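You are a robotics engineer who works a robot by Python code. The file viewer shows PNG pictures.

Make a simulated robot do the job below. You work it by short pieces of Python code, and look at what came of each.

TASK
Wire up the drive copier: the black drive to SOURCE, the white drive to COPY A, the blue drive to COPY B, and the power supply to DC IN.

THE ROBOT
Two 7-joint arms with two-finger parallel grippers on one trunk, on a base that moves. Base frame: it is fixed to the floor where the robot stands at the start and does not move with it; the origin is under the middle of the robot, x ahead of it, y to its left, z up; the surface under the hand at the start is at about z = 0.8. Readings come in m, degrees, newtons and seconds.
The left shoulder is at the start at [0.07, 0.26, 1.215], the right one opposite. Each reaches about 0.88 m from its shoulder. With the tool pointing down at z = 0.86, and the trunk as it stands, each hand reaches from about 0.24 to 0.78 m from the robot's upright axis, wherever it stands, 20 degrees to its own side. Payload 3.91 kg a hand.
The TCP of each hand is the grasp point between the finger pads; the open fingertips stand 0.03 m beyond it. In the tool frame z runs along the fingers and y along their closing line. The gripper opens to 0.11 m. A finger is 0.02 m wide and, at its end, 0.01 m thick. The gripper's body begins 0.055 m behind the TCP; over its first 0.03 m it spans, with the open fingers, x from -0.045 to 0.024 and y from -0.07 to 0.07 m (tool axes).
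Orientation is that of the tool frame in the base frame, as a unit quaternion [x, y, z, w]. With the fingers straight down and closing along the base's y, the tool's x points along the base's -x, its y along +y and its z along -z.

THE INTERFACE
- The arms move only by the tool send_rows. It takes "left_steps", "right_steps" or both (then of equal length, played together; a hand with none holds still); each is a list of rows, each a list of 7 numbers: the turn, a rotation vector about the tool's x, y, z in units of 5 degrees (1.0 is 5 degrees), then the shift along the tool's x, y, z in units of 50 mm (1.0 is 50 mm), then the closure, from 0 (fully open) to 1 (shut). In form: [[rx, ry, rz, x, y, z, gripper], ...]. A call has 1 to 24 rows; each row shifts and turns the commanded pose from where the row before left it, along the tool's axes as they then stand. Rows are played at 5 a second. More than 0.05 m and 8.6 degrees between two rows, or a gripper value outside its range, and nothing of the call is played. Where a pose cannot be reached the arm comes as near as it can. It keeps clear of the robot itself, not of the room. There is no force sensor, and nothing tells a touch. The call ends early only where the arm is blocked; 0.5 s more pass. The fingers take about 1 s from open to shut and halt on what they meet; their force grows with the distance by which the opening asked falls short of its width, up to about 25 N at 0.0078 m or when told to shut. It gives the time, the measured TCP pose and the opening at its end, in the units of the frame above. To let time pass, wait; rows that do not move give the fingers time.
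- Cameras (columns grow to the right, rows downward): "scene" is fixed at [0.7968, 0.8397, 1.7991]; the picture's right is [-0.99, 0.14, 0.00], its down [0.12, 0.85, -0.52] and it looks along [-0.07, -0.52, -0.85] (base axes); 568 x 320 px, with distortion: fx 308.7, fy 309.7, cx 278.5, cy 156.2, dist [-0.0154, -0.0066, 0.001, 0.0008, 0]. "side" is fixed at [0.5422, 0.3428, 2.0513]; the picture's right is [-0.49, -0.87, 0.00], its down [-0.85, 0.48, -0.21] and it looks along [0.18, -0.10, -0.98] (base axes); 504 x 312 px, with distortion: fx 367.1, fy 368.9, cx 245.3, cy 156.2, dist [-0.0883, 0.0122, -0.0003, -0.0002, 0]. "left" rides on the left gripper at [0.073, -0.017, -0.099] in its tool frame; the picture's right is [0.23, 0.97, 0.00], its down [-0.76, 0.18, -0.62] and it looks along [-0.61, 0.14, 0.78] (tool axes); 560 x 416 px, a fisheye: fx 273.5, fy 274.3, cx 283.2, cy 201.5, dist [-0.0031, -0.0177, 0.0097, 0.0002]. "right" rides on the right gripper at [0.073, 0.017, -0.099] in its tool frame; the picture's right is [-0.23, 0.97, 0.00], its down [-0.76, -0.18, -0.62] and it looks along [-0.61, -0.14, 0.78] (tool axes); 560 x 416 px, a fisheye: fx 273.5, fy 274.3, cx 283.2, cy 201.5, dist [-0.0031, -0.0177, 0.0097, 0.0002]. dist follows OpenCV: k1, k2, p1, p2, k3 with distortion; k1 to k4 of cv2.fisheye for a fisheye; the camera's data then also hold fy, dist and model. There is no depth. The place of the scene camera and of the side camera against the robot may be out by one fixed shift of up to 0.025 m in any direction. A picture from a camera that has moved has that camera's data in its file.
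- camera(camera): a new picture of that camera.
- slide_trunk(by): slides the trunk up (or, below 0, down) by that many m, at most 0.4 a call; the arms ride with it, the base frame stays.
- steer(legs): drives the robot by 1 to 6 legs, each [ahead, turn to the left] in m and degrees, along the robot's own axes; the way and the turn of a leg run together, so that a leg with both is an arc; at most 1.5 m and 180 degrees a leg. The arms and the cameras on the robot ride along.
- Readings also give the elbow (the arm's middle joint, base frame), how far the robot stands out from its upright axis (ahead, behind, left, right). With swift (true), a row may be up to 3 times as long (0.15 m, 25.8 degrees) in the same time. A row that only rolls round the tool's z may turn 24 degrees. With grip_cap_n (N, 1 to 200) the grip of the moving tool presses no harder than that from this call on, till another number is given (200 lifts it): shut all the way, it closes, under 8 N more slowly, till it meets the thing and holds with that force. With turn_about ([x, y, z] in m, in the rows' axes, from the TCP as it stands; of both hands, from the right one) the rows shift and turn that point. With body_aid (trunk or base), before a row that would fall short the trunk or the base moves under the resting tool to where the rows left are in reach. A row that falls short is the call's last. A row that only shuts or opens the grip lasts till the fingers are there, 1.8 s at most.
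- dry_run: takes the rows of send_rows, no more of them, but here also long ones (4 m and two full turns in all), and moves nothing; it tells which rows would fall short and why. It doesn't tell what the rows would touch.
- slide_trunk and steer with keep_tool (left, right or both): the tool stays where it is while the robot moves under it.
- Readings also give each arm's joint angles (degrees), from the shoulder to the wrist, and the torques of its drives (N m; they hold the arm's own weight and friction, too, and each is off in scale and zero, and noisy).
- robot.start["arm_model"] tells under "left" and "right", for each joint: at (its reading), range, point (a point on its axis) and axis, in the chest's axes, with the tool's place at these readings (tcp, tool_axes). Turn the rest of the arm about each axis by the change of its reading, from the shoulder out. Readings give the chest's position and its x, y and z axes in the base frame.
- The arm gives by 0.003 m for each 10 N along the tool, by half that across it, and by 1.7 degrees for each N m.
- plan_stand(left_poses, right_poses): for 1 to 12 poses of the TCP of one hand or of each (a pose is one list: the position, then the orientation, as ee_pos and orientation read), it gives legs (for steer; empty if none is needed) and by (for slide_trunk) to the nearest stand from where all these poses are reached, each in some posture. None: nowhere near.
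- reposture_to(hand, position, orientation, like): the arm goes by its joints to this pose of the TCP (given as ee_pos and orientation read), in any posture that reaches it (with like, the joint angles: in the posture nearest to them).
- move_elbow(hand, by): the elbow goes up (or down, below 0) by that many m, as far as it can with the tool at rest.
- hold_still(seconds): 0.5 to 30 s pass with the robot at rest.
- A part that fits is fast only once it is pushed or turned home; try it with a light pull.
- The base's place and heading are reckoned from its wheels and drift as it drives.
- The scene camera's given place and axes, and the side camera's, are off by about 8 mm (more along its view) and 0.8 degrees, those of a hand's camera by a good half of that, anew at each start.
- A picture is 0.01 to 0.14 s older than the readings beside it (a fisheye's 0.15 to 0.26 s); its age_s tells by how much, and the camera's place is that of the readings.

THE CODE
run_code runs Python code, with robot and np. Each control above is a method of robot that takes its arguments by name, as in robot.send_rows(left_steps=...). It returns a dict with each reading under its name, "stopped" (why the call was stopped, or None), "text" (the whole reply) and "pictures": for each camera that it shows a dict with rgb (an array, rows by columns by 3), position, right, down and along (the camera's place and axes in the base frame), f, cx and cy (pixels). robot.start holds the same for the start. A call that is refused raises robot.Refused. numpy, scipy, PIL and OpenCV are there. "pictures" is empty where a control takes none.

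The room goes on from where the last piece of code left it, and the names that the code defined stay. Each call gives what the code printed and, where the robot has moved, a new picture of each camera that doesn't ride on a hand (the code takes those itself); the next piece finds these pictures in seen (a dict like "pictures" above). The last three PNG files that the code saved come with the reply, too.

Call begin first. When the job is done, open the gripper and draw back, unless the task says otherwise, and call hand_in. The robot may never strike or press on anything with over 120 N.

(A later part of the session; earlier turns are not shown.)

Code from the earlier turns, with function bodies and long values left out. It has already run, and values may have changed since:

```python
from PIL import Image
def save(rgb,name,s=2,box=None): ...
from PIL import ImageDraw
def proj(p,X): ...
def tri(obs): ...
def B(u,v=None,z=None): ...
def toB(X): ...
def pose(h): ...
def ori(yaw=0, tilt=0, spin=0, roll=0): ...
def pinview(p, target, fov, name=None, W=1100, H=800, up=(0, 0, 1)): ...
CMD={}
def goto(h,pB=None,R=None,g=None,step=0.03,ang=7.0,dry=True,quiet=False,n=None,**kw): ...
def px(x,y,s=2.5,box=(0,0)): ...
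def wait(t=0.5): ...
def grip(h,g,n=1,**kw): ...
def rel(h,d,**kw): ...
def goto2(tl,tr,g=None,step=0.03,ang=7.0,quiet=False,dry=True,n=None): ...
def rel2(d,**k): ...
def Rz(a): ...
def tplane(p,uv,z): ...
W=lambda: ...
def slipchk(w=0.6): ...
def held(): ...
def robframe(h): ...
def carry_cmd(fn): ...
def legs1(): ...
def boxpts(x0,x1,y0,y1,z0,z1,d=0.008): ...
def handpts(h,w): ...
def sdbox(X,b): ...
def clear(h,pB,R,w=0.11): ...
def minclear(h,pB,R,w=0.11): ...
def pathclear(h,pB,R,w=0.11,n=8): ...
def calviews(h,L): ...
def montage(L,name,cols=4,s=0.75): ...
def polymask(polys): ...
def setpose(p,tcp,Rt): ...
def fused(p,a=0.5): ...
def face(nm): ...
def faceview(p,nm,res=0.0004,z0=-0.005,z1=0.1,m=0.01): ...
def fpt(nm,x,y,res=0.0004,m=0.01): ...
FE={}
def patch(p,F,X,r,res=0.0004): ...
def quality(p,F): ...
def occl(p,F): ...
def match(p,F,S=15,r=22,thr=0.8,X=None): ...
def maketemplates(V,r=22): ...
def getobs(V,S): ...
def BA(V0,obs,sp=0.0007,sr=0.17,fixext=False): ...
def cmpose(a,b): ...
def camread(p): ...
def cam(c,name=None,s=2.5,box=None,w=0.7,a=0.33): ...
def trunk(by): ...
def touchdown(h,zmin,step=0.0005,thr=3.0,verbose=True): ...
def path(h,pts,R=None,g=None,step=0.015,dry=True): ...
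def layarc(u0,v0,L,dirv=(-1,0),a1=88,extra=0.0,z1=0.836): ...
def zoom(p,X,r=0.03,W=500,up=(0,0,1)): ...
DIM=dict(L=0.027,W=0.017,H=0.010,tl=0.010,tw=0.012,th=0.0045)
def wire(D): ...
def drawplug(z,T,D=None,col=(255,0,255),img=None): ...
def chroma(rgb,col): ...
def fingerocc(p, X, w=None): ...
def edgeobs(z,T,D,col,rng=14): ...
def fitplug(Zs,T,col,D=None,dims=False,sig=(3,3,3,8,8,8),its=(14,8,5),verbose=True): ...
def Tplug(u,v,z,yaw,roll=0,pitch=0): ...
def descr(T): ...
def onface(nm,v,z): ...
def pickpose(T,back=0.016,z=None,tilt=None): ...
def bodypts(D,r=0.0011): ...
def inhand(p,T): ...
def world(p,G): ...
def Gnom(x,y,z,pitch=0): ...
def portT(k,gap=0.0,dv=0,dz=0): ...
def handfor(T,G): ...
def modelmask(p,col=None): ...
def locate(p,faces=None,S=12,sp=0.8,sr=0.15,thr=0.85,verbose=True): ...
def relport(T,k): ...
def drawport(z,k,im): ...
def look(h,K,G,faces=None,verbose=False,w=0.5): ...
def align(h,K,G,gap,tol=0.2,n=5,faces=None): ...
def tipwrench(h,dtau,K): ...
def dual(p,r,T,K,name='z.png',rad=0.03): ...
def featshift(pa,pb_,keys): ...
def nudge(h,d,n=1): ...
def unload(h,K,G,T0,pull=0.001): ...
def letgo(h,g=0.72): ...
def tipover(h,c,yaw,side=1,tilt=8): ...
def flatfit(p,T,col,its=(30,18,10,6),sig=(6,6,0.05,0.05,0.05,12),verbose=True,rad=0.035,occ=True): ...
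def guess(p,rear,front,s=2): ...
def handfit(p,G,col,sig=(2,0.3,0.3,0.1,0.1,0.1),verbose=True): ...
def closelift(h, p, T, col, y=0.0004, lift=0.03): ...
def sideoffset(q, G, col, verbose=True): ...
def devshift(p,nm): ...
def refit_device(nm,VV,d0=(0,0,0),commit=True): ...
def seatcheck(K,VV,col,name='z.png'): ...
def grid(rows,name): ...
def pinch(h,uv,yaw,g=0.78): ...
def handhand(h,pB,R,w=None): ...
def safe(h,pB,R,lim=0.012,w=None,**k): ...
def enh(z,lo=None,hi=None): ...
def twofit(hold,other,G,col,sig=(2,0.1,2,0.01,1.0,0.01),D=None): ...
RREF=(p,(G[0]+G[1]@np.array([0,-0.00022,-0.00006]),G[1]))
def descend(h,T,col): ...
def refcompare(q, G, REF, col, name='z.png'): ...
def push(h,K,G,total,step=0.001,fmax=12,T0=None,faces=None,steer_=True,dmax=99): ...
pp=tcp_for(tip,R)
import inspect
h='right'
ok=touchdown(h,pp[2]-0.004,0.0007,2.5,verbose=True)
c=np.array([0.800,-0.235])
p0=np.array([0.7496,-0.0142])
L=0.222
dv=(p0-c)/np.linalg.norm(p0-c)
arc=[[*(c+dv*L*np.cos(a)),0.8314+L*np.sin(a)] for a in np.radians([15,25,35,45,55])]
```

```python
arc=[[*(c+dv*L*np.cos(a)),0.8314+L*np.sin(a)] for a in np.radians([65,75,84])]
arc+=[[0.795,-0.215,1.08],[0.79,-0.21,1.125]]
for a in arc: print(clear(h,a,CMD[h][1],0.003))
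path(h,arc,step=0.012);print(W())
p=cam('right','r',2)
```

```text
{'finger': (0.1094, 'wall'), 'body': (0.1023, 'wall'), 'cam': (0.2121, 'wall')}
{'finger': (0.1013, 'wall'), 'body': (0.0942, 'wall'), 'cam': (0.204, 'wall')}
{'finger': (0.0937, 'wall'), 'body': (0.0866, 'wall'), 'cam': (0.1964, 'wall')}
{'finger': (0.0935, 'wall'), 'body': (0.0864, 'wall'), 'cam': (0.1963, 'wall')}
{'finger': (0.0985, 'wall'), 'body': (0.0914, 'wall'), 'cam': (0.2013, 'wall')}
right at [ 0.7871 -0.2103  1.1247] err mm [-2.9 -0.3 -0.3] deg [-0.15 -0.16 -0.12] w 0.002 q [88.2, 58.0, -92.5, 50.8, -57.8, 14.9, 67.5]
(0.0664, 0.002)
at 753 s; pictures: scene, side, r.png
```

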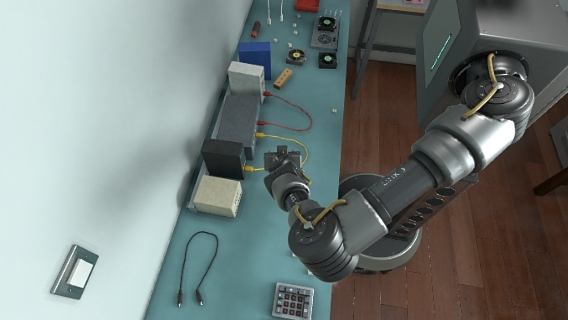

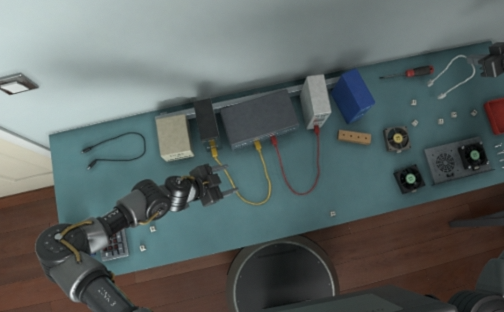

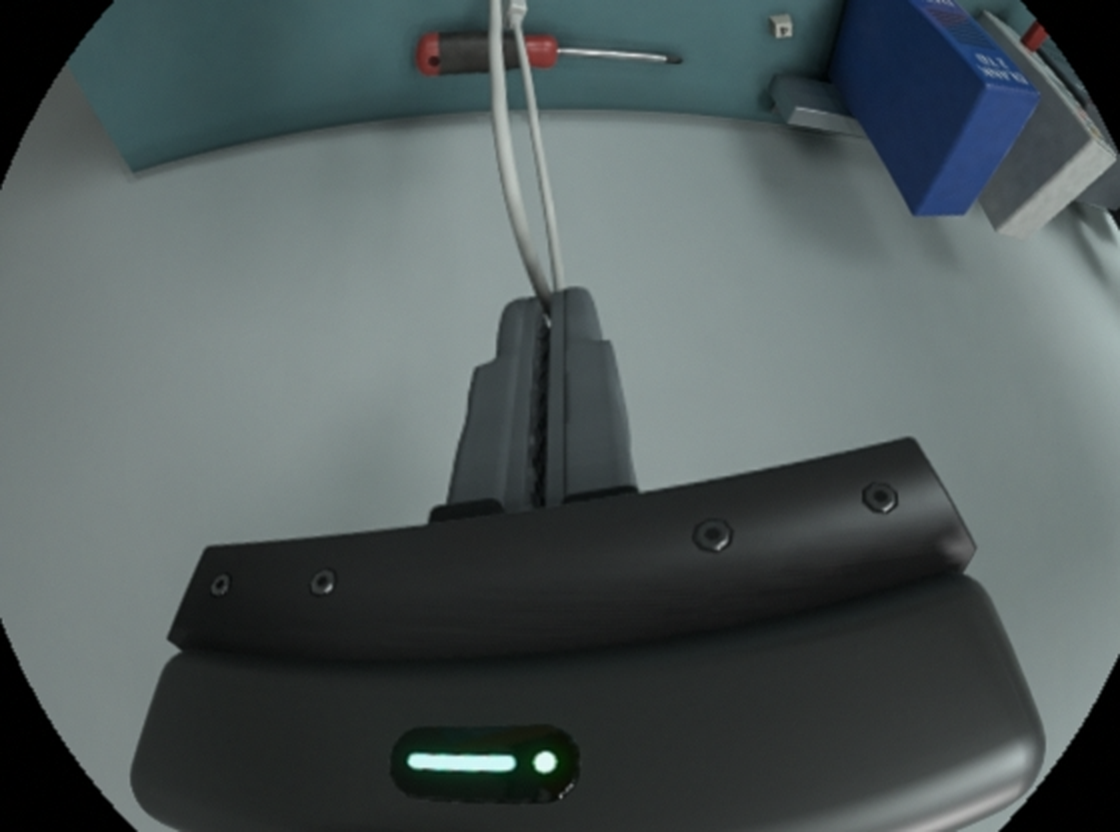

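```python
R90=ori(90,31)
pts=[([0.70,-0.15,1.125],ori(35,31)),([0.62,-0.06,1.125],ori(60,31)),([0.60,0.085,1.12],R90)]
arcL=layarc(0.625,0.08,0.222,(-1,0),88,0.0,0.836)
print(np.round(arcL,3))
for a in arcL: print(clear(h,a,R90,0.003))
path(h,pts,step=0.02);print(W())
wait(1.0)
p=cam('right','r',2)
```

```text
[[0.625 0.08  1.052]
 [0.583 0.08  1.048]
 [0.542 0.08  1.036]
 [0.504 0.08  1.016]
 [0.471 0.08  0.99 ]
 [0.443 0.08  0.957]
 [0.422 0.08  0.92 ]
 [0.409 0.08  0.88 ]
 [0.403 0.08  0.838]]
{'finger': (0.1164, 'blue'), 'body': (0.1317, 'blue'), 'cam': (0.1797, 'blue')}
{'finger': (0.1521, 'blue'), 'body': (0.1519, 'blue'), 'cam': (0.2084, 'blue')}
{'finger': (0.1858, 'blue'), 'body': (0.1736, 'blue'), 'cam': (0.2179, 'fan2')}
{'finger': (0.1853, 'table'), 'body': (0.1955, 'blue'), 'cam': (0.1983, 'fan2')}
{'finger': (0.1588, 'table'), 'body': (0.1991, 'fan2'), 'cam': (0.1718, 'fan2')}
{'finger': (0.1265, 'table'), 'body': (0.1686, 'fan2'), 'cam': (0.1394, 'fan2')}
{'finger': (0.0894, 'table'), 'body': (0.1344, 'fan2'), 'cam': (0.1043, 'fan2')}
{'finger': (0.0491, 'table'), 'body': (0.095, 'fan2'), 'cam': (0.0704, 'fan2')}
{'finger': (0.0069, 'table'), 'body': (0.0551, 'fan2'), 'cam': (0.0436, 'fan2')}
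right at [0.5984 0.0835 1.119 ] err mm [-1.6 -1.5 -1. ] deg [-0.08 -0.04 -0.03] w 0.0023 q [85.8, 62.6, -89.5, 111.8, -63.6, 16.7, 52.4]
(0.0664, 0.0023)
at 760 s; pictures: scene, side, r.png
```

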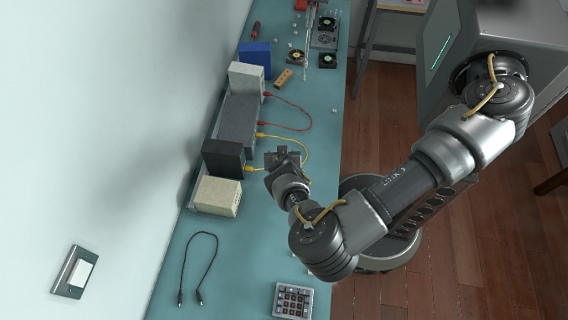

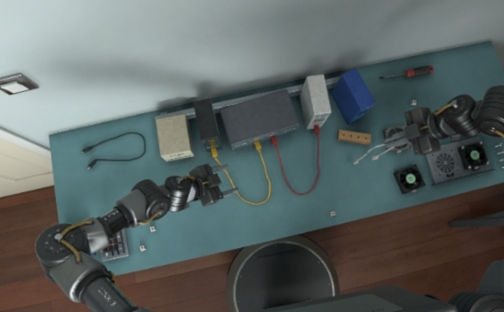

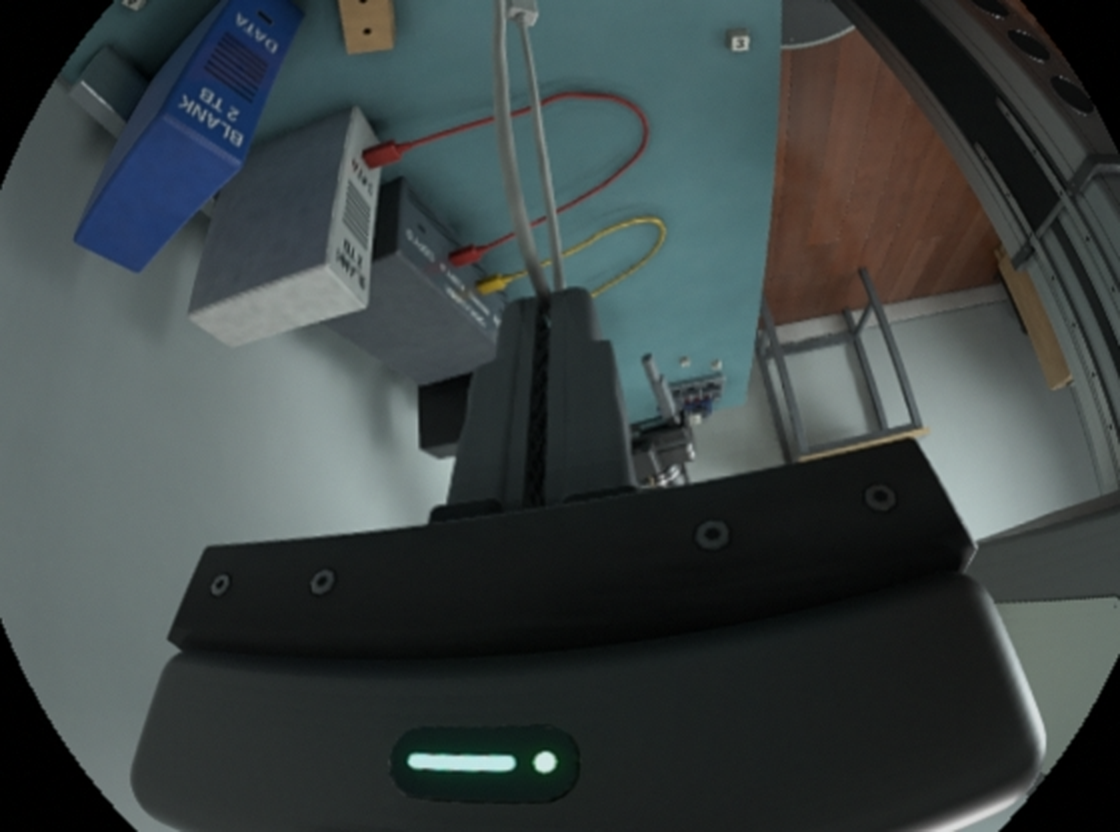

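```python
q=cam('left')
z=pinview(q,B([0.6,0.085,0.95]),50,None,800,800,np.array([0,0,1.]))
im=Image.fromarray(enh(z)['rgb']);dr=ImageDraw.Draw(im)
for zz in np.arange(0.80,1.11,0.02):
    u=proj(z,B([0.6,0.09,zz]))[0];dr.line([u[0]+60,u[1],u[0]+75,u[1]],fill=(255,255,0));dr.text((u[0]+78,u[1]-5),'%.2f'%zz,fill=(255,255,0))
im.save('z.png')
save(seen['side']['rgb'],'s.png',6,(320,100,450,200))
save(seen['scene']['rgb'],'s2.png',6,(260,0,360,110))
```

```text
at 760 s; pictures: scene, side, z.png, s.png, s2.png
```

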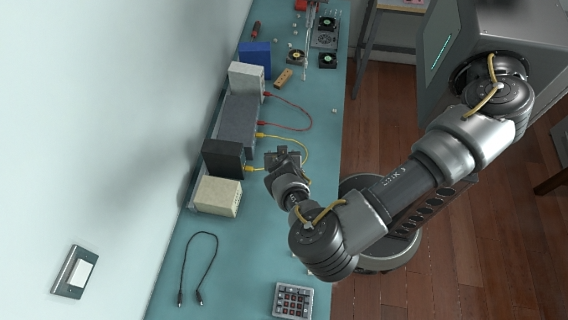

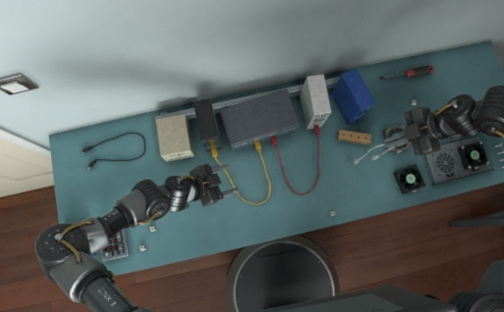

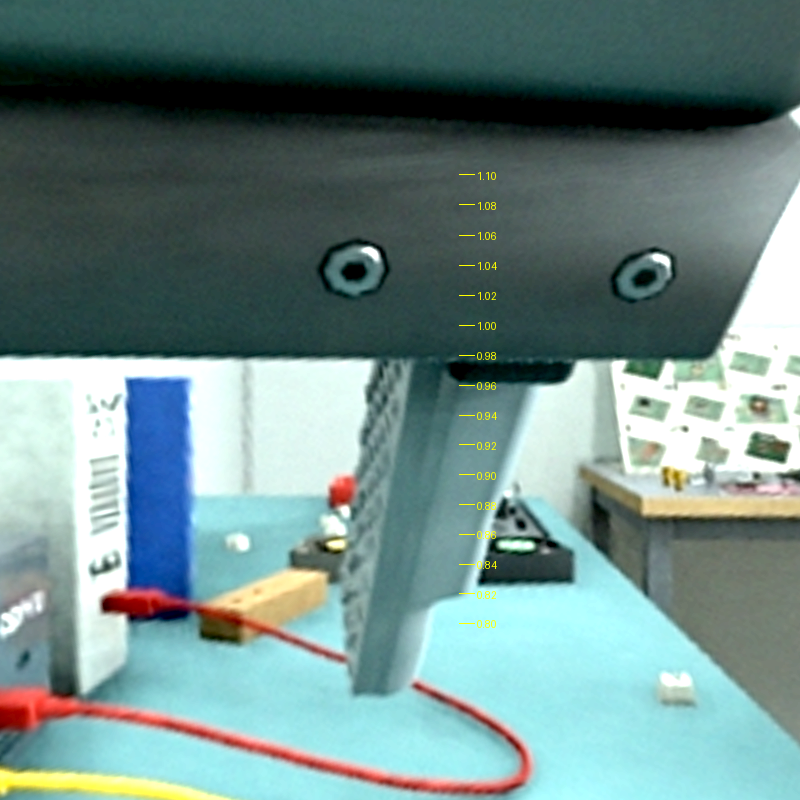

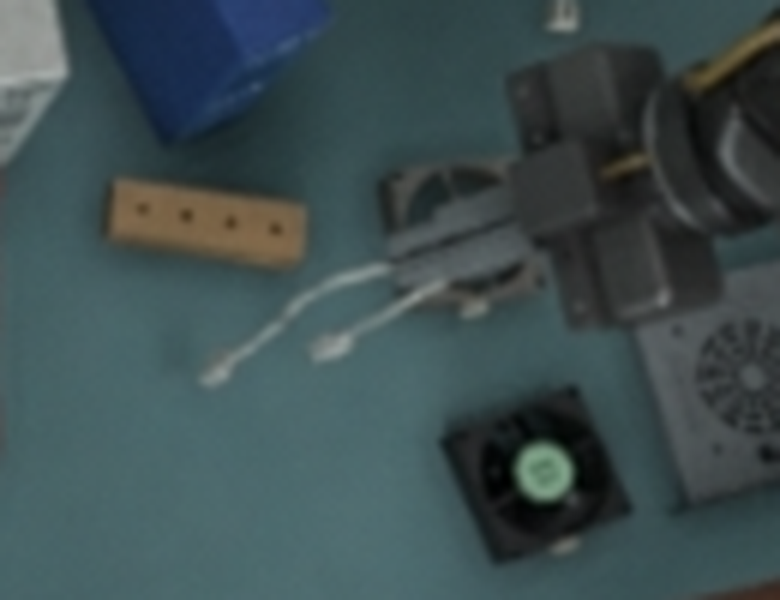

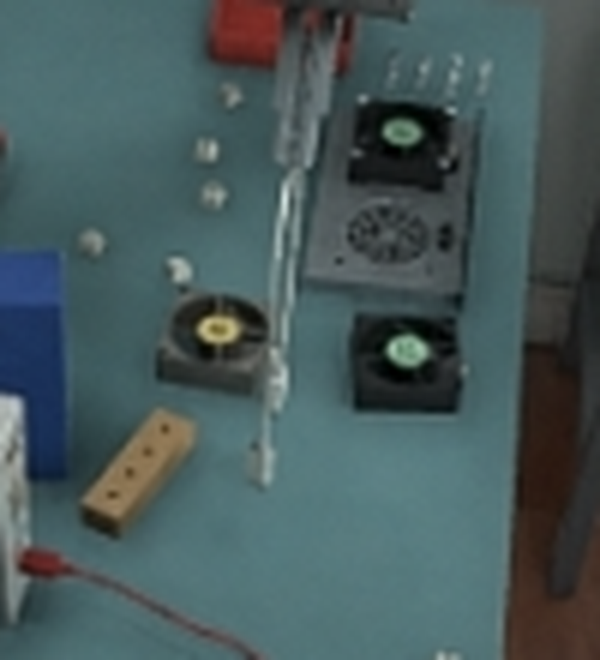

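```python
S,C=seen['side'],seen['scene']
for a,b in(((203,385),(262,485)),((312,356),(275,408)),((392,272),(291,168))):
    r=tri([(S,np.array(px(*a,6))+[320,100]),(C,np.array(px(*b,6))+[260,0])])
    print(r if not isinstance(r,np.ndarray) else toB(r))
```

```text
(array([ 0.5613, -0.0815,  0.8607]), [array([-0.2, -0.9]), array([0.7, 0.1])])
(array([ 0.5439, -0.1364,  0.8791]), [array([-0.2, -0.7]), array([0.6, 0.1])])
(array([ 0.5577, -0.0992,  1.101 ]), [array([-0.2, -0.9]), array([0.7, 0.2])])
at 760 s; pictures: none, as the robot has not moved
```

```python
arcL=layarc(0.636,0.085,0.228,(-1,0),88,0.0,0.837)
pts=[[0.636,0.085,1.10],[0.632,0.085,1.075]]+arcL[1:]
path(h,pts,step=0.012);print(W())
p=cam('right','r',1.5)
save(robot.camera(camera='side')['pictures']['side']['rgb'],'s.png',6,(300,100,430,220))
```

```text
right at [0.4069 0.0851 0.8379] err mm [-1.3  0.1 -0.1] deg [-0.04 -0.17 -0.16] w 0.0023 q [43.2, 63.6, -105.2, 109.1, -21.0, -7.5, 25.3]
(0.0664, 0.0023)
at 769 s; pictures: scene, side, r.png, s.png
```

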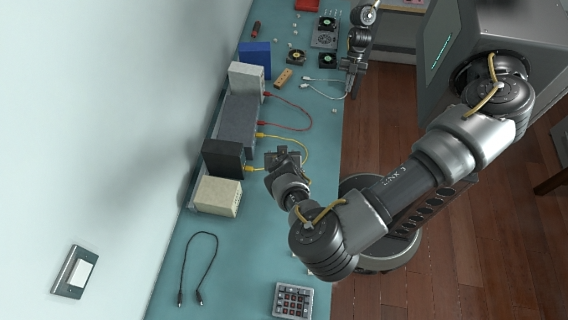

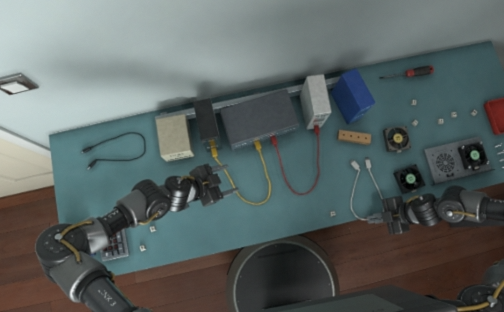

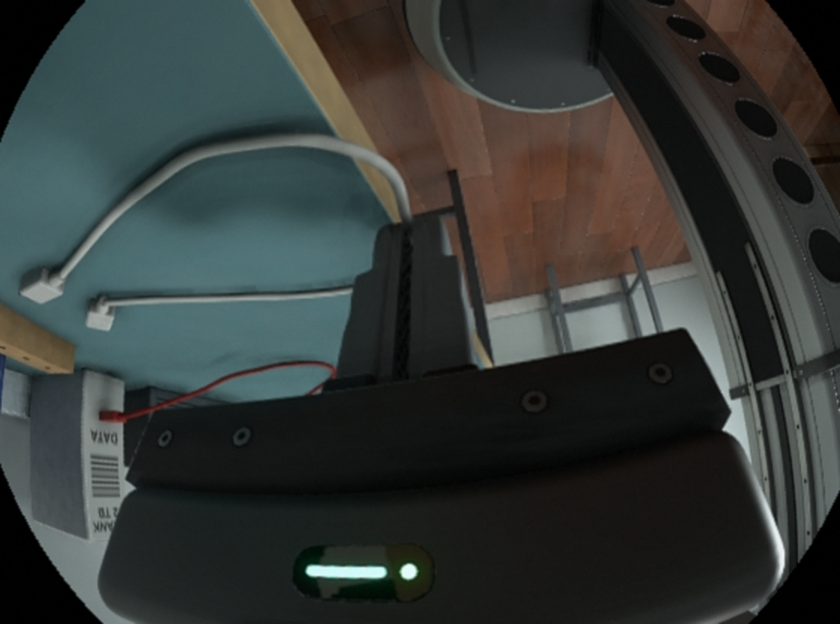

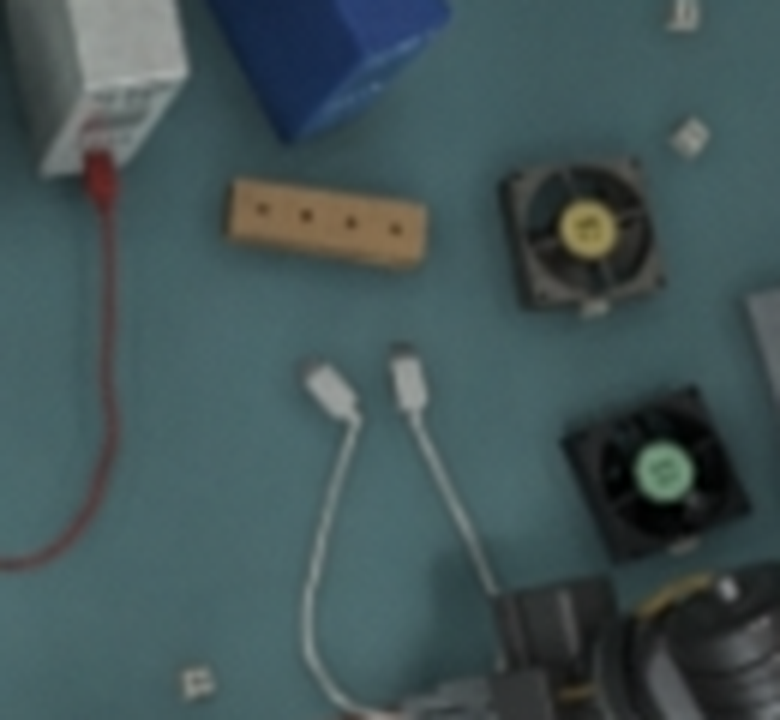

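```python
rel(h,[0.022,0,-0.003],step=0.008,quiet=True)
goto(h,g=0.82,n=3,quiet=True)
rel(h,[0,0,0.06],step=0.015,quiet=True)
goto(h,[0.50,0.07,0.95],ori(45,25),g=0.68,quiet=True)
safe(h,[0.575,0.07,0.875],ori(0,25))
p=cam('right','r',2)
```

```text
right at [0.4277 0.0859 0.8329] err mm [-2.4  0.9 -2.1] deg [-0.08 -0.04 -0.03] w 0.0023 q [44.7, 61.8, -104.1, 106.1, -23.2, -5.5, 26.4]
right at [0.4279 0.0859 0.8328] err mm [-2.3  0.9 -2.2] deg [-0.08 -0.04 -0.03] w 0.02 q [44.7, 61.8, -104.1, 106.1, -23.2, -5.4, 26.4]
right at [0.5732 0.069  0.8739] err mm [-1.8 -1.  -1.1] deg [-0.26 -0.02 -0.3 ] w 0.0348 q [50.3, 53.0, -94.9, 110.1, -35.3, -50.8, 122.2]
at 777 s; pictures: scene, side, r.png
```

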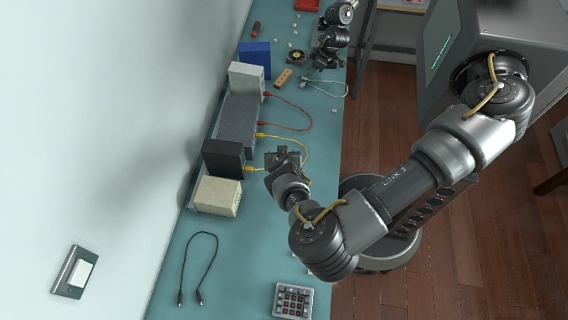

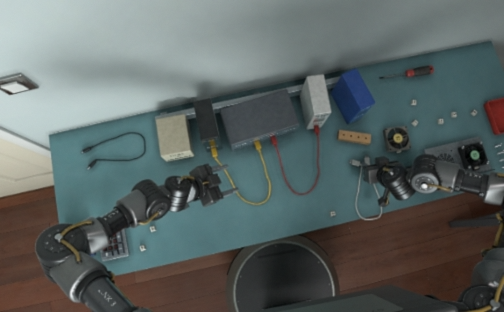

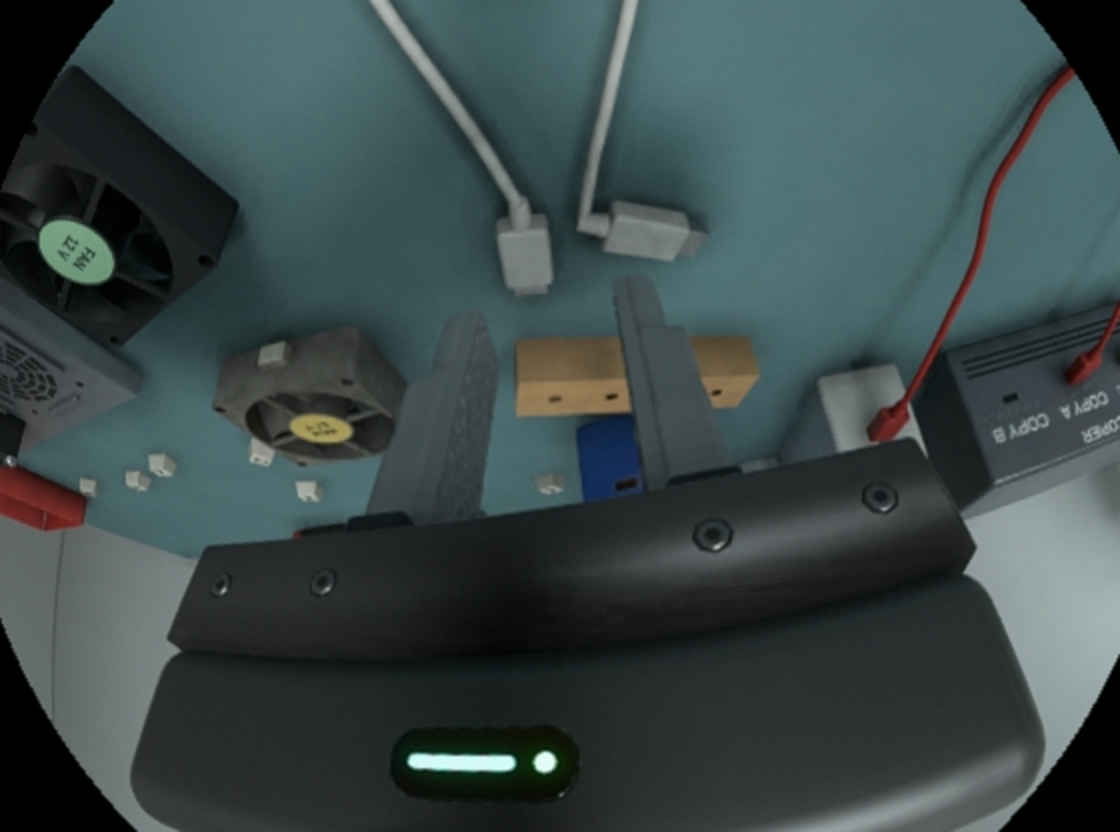

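```python
Ta=guess(p,(608,226),(686,238));Tb=guess(p,(522,222),(528,285))
print(descr(Ta),descr(Tb))
Ta,za=flatfit(p,Ta,'white');Tb,zb=flatfit(p,Tb,'white')
print(descr(Ta));print(descr(Tb))
Image.fromarray(np.hstack([np.array(drawplug(enh(za),Ta)),np.array(drawplug(enh(zb),Tb))])).save('z.png')
for T in (Ta,Tb):
    pp_,Rp=pickpose(T);print(pp_,clear(h,pp_,Rp,0.035))
```

```text
pos [0.605  0.1151 0.8052] yaw 63.25 pitch(down+) 0.00 roll 0.00 pos [0.6131 0.0576 0.8052] yaw -11.76 pitch(down+) 0.00 roll 0.00
fit dx [ 0.59 -4.61 -0.01  0.   -0.   -0.82  0.    0.    0.  ] n [79] rms mm 0.14 sd [0.09 0.12 0.05 0.05 0.05 0.4 ]
fit dx [ 1.32  0.55 -0.   -0.    0.    2.01  0.    0.    0.  ] n [68] rms mm 0.17 sd [0.12 0.1  0.05 0.05 0.05 0.3 ]
pos [0.6093 0.1136 0.8052] yaw 62.43 pitch(down+) -0.00 roll 0.00
pos [0.6145 0.0579 0.8052] yaw -9.75 pitch(down+) 0.00 roll -0.00
[0.5961 0.0881 0.8325] {'finger': (0.0011, 'table'), 'body': (0.0514, 'block'), 'cam': (0.0286, 'fan2')}
[0.5862 0.0628 0.8325] {'finger': (0.0011, 'table'), 'body': (0.0487, 'fan2'), 'cam': (0.0628, 'table')}
at 777 s; pictures: z.png
```

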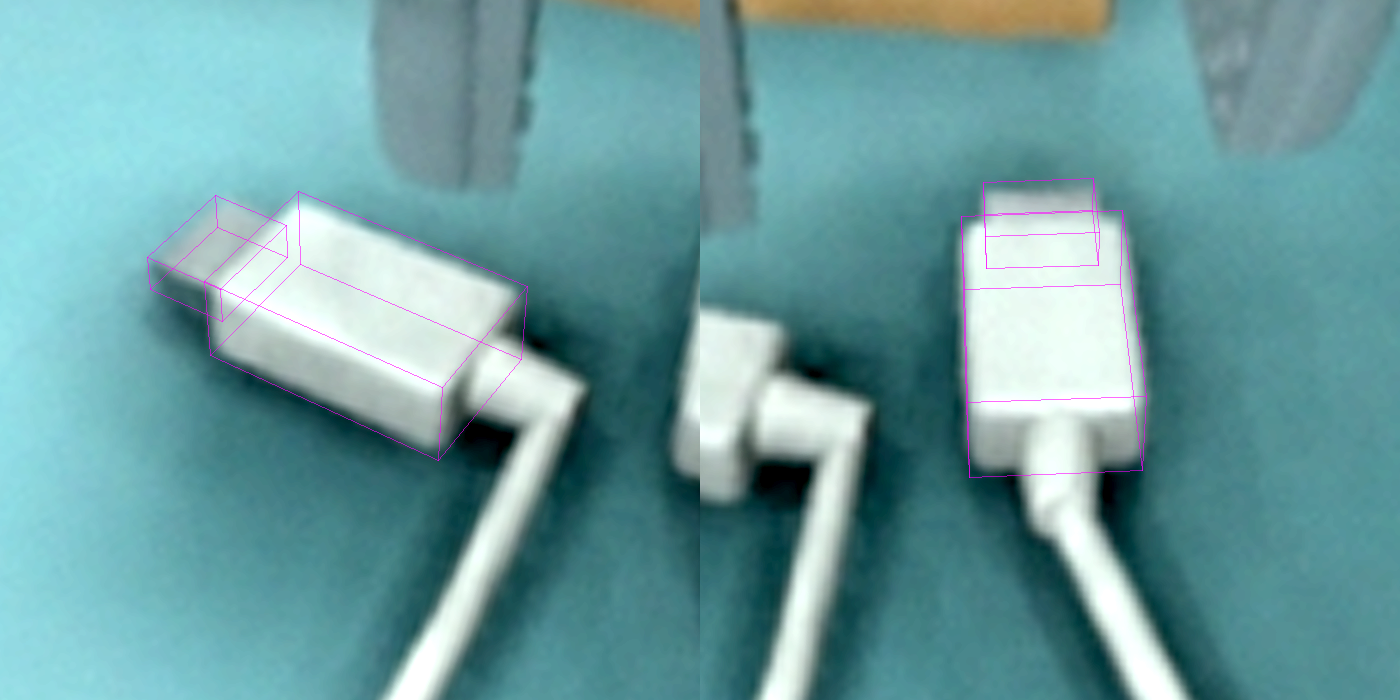

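```python
pp_,Rp=pickpose(Ta)
safe(h,pp_+[0,0,0.05],Rp,g=0.68)
p,T,z=descend(h,Ta,'white')
Image.fromarray(np.array(drawplug(enh(z),T))).save('z.png');save(p['rgb'],'r.png',2)
```

```text
right at [0.5951 0.0853 0.8829] err mm [-0.9 -2.9  0.4] deg [-0.14 -0.22 -0.06] w 0.0348 q [61.3, 54.2, -103.3, 99.3, -31.7, -11.2, 61.3]
fit dx [-1.09  1.72 -0.02 -0.01 -0.   -0.29  0.    0.    0.  ] n [61] rms mm 0.14 sd [0.13 0.09 0.05 0.05 0.05 0.32]
pos [0.6073 0.1134 0.8052] yaw 62.14 pitch(down+) -0.00 roll -0.01
cmd-meas [0.0018 0.0005 0.0011]
right at [0.5923 0.0884 0.836 ] err mm [-2.9 -0.   1.1] deg [-0.3  -0.17  0.07] w 0.0348 q [56.0, 50.6, -103.4, 91.7, -26.9, -9.6, 57.4]
touch True 0.8306883583384399 0.8309
fit dx [-0.92 -0.07 -0.02 -0.01 -0.01 -0.51  0.    0.    0.  ] n [54] rms mm 0.19 sd [0.16 0.1  0.06 0.05 0.05 0.37]
pos [0.6069 0.1125 0.8052] yaw 61.63 pitch(down+) -0.01 roll -0.01
at 786 s; pictures: scene, side, z.png, r.png
```

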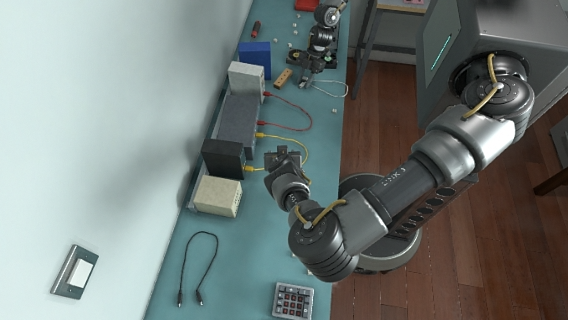

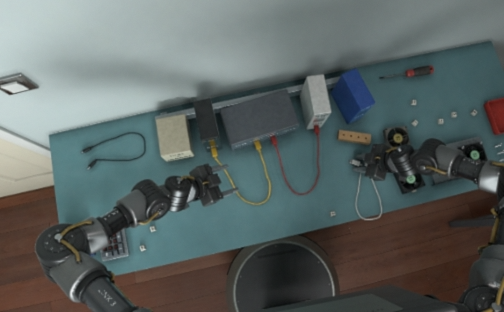

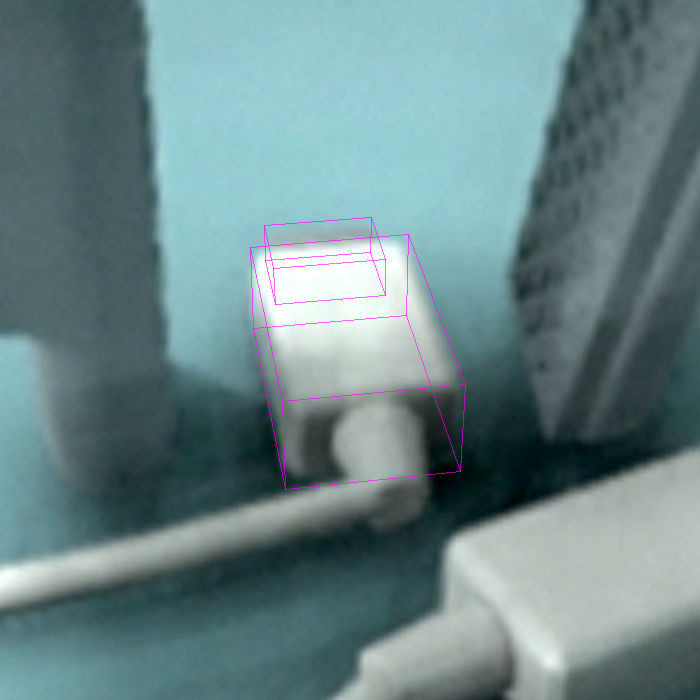

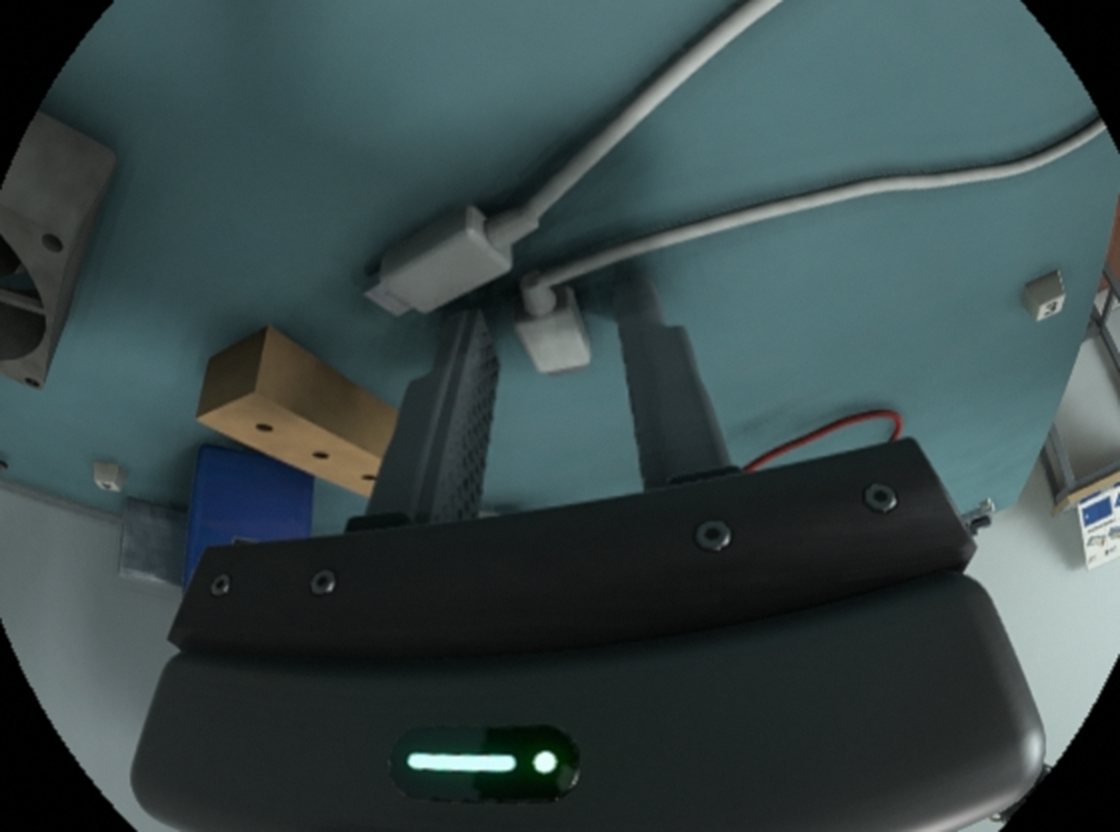

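```python
G,q,z,d=closelift(h,p,T,'white',y=0.0)
so,img=sideoffset(q,G,'white');print('side',so)
G=(G[0]+G[1]@np.array([0.0006,so-0.00024,0.0003]),G[1]);print(G[0], RREF[1][0])
ims=refcompare(q,G,RREF,'white')
save(q['rgb'],'r.png',2)
```

```text
(0.0664, 0.0159)
fit dx [ 2.2  -0.    0.06  0.    0.   -0.    0.    0.    0.  ] n [9] rms mm 0.19 sd [0.55 0.3  0.3  0.1  0.1  0.1 ]
G [-0.0142  0.      0.0366] fw 0.0156315297970671 handfit [ 2.2  -0.    0.06] (0.0664, 0.0159)
edges 84.75822304778976 204.68373285329068 width 11.992550980550092
side -0.0014720977950540204
[-0.0148 -0.0017  0.0366] [-0.0159  0.0006  0.0367]
at 790 s; pictures: scene, side, z.png, r.png
```

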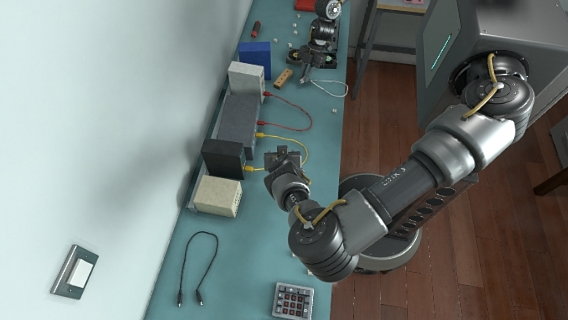

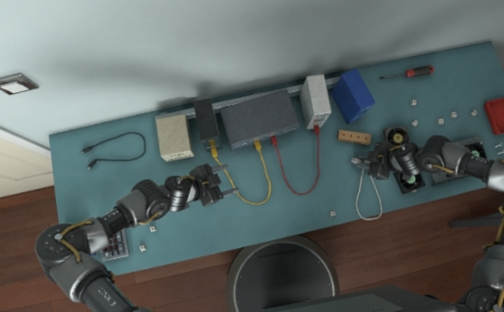

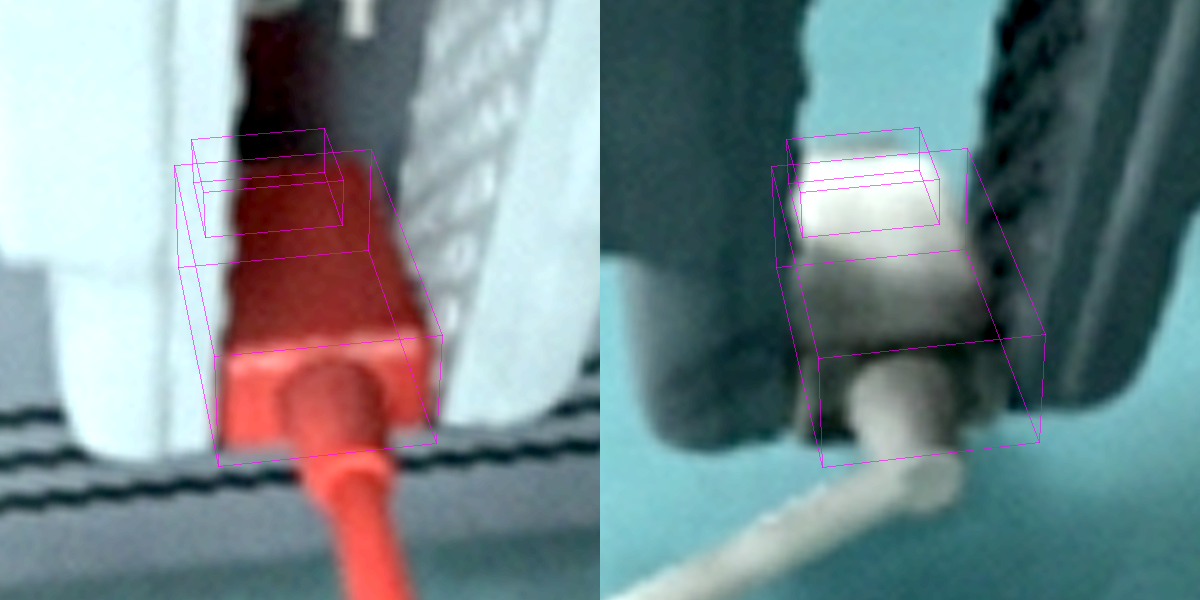

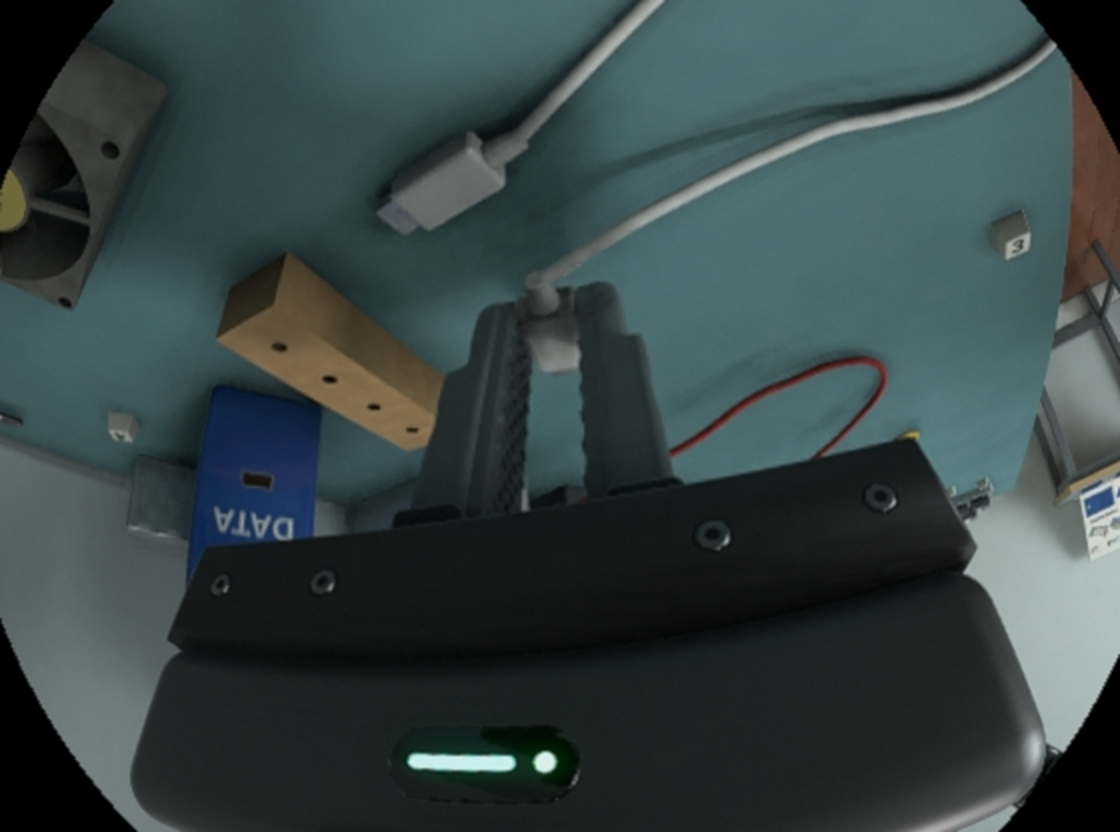

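```python
G=(RREF[1][0].copy(),RREF[1][1].copy())
ims=refcompare(q,G,RREF,'white')
a=ims[0][0]['rgb'].astype(float);b=ims[1][0]['rgb'].astype(float)
def st(x):
    g=x.mean(2);lo,hi=np.percentile(g,[1,99]);return np.clip((x-lo)/(hi-lo),0,1)**0.6*255
Image.fromarray(np.hstack([st(a),st(b)]).astype(np.uint8)).save('z2.png')
```

```text
at 790 s; pictures: z.png, z2.png
```

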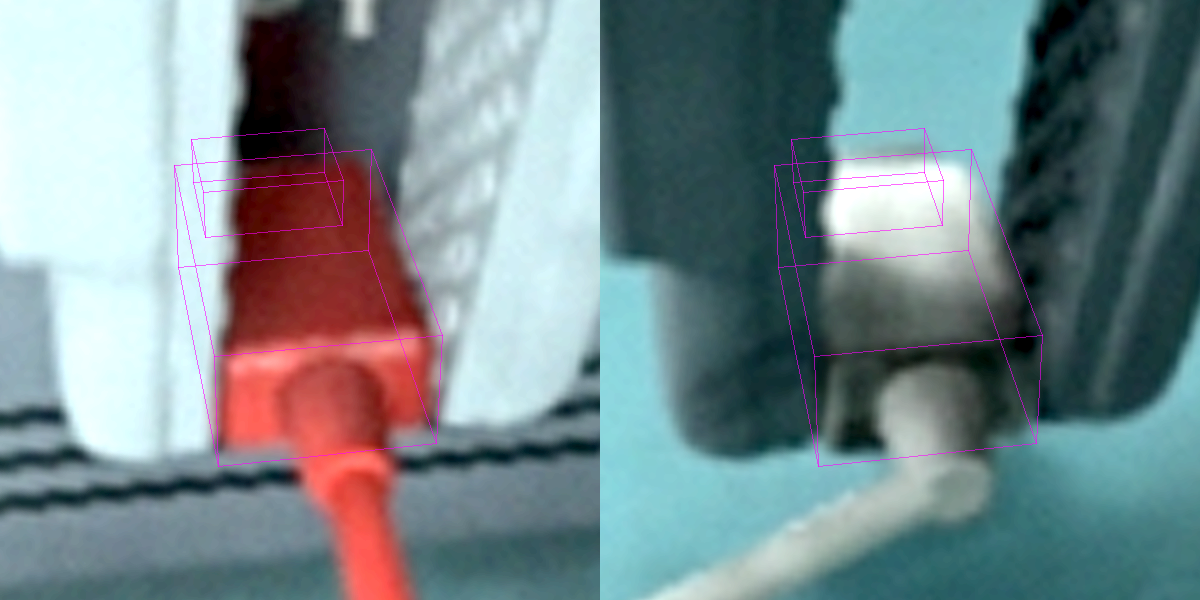

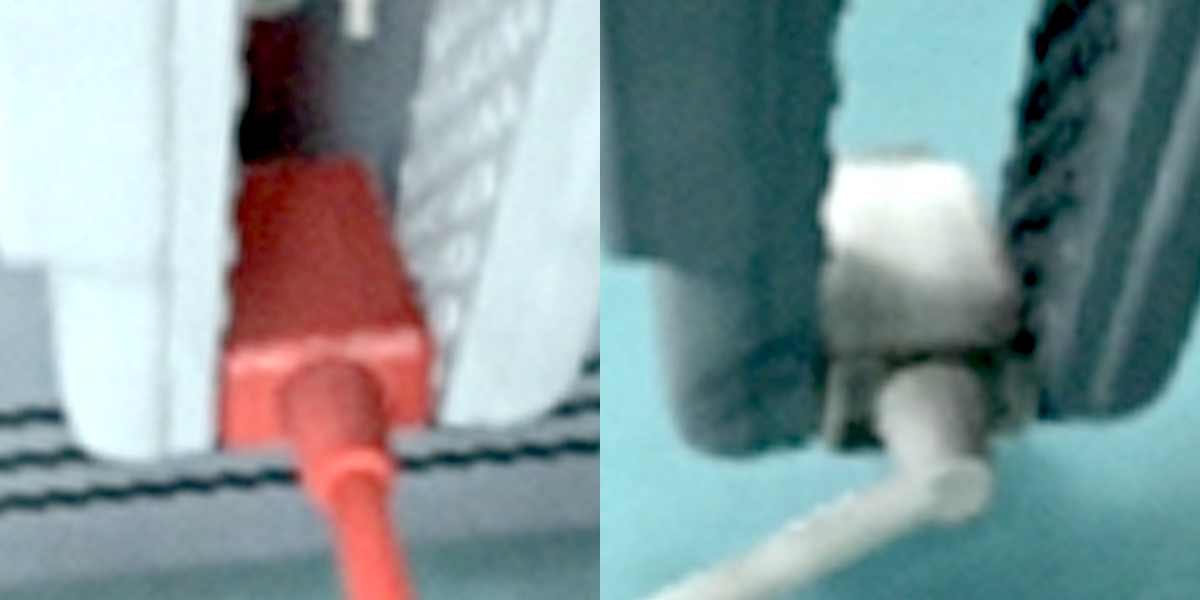

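```python
K='copier_B'
print({k:(F['face'],F['T'] is not None) for k,F in FE.items()})
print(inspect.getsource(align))
pt,Rt=handfor(portT(K,DIM['tl']+0.008),G);print(pt,clear(h,pt,Rt,0.016))
pt2,_=handfor(portT(K,DIM['tl']+0.04),G)
print('hands',handhand.__doc__, pose('left')[0])
goto('left',[0.58,0.62,0.97],ori(-75,45),quiet=True)
path(h,[([0.60,0.14,0.89],ori(45,25)),([0.62,0.24,0.895],ori(20,25)),(pt2+[0,0,0.01],Rt),(pt,Rt)],step=0.02);print(W())
p,T,e=align(h,K,G,0.002,tol=0.35)
save(p['rgb'],'r.png',2)
```

```text
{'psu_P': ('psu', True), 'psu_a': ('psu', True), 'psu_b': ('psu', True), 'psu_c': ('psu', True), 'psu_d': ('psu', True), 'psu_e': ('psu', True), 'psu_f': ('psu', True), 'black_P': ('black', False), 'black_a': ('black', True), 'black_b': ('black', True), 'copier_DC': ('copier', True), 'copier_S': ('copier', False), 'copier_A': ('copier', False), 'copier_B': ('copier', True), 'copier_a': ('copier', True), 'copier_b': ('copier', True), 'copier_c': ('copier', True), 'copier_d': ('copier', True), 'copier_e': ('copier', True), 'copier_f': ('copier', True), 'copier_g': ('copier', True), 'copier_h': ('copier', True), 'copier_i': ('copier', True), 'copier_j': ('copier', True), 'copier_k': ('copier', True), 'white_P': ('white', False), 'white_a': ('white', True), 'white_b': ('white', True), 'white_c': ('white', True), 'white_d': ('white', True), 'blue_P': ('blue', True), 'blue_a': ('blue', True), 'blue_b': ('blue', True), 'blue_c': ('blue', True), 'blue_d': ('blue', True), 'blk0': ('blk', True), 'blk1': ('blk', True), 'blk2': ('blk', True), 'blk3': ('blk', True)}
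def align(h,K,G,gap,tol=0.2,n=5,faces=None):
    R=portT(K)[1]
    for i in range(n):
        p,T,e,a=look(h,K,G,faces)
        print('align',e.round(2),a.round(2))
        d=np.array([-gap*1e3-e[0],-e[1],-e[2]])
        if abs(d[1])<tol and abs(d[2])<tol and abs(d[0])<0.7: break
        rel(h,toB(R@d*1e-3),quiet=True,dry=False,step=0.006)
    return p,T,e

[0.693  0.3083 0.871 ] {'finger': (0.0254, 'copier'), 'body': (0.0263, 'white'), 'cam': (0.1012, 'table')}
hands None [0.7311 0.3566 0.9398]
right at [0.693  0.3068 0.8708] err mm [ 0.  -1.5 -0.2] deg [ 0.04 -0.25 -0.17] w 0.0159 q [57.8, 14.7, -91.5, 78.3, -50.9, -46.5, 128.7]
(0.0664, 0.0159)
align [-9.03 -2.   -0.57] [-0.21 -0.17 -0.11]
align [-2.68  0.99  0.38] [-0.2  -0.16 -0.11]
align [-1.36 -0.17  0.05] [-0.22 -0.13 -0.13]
at 798 s; pictures: scene, side, r.png
```

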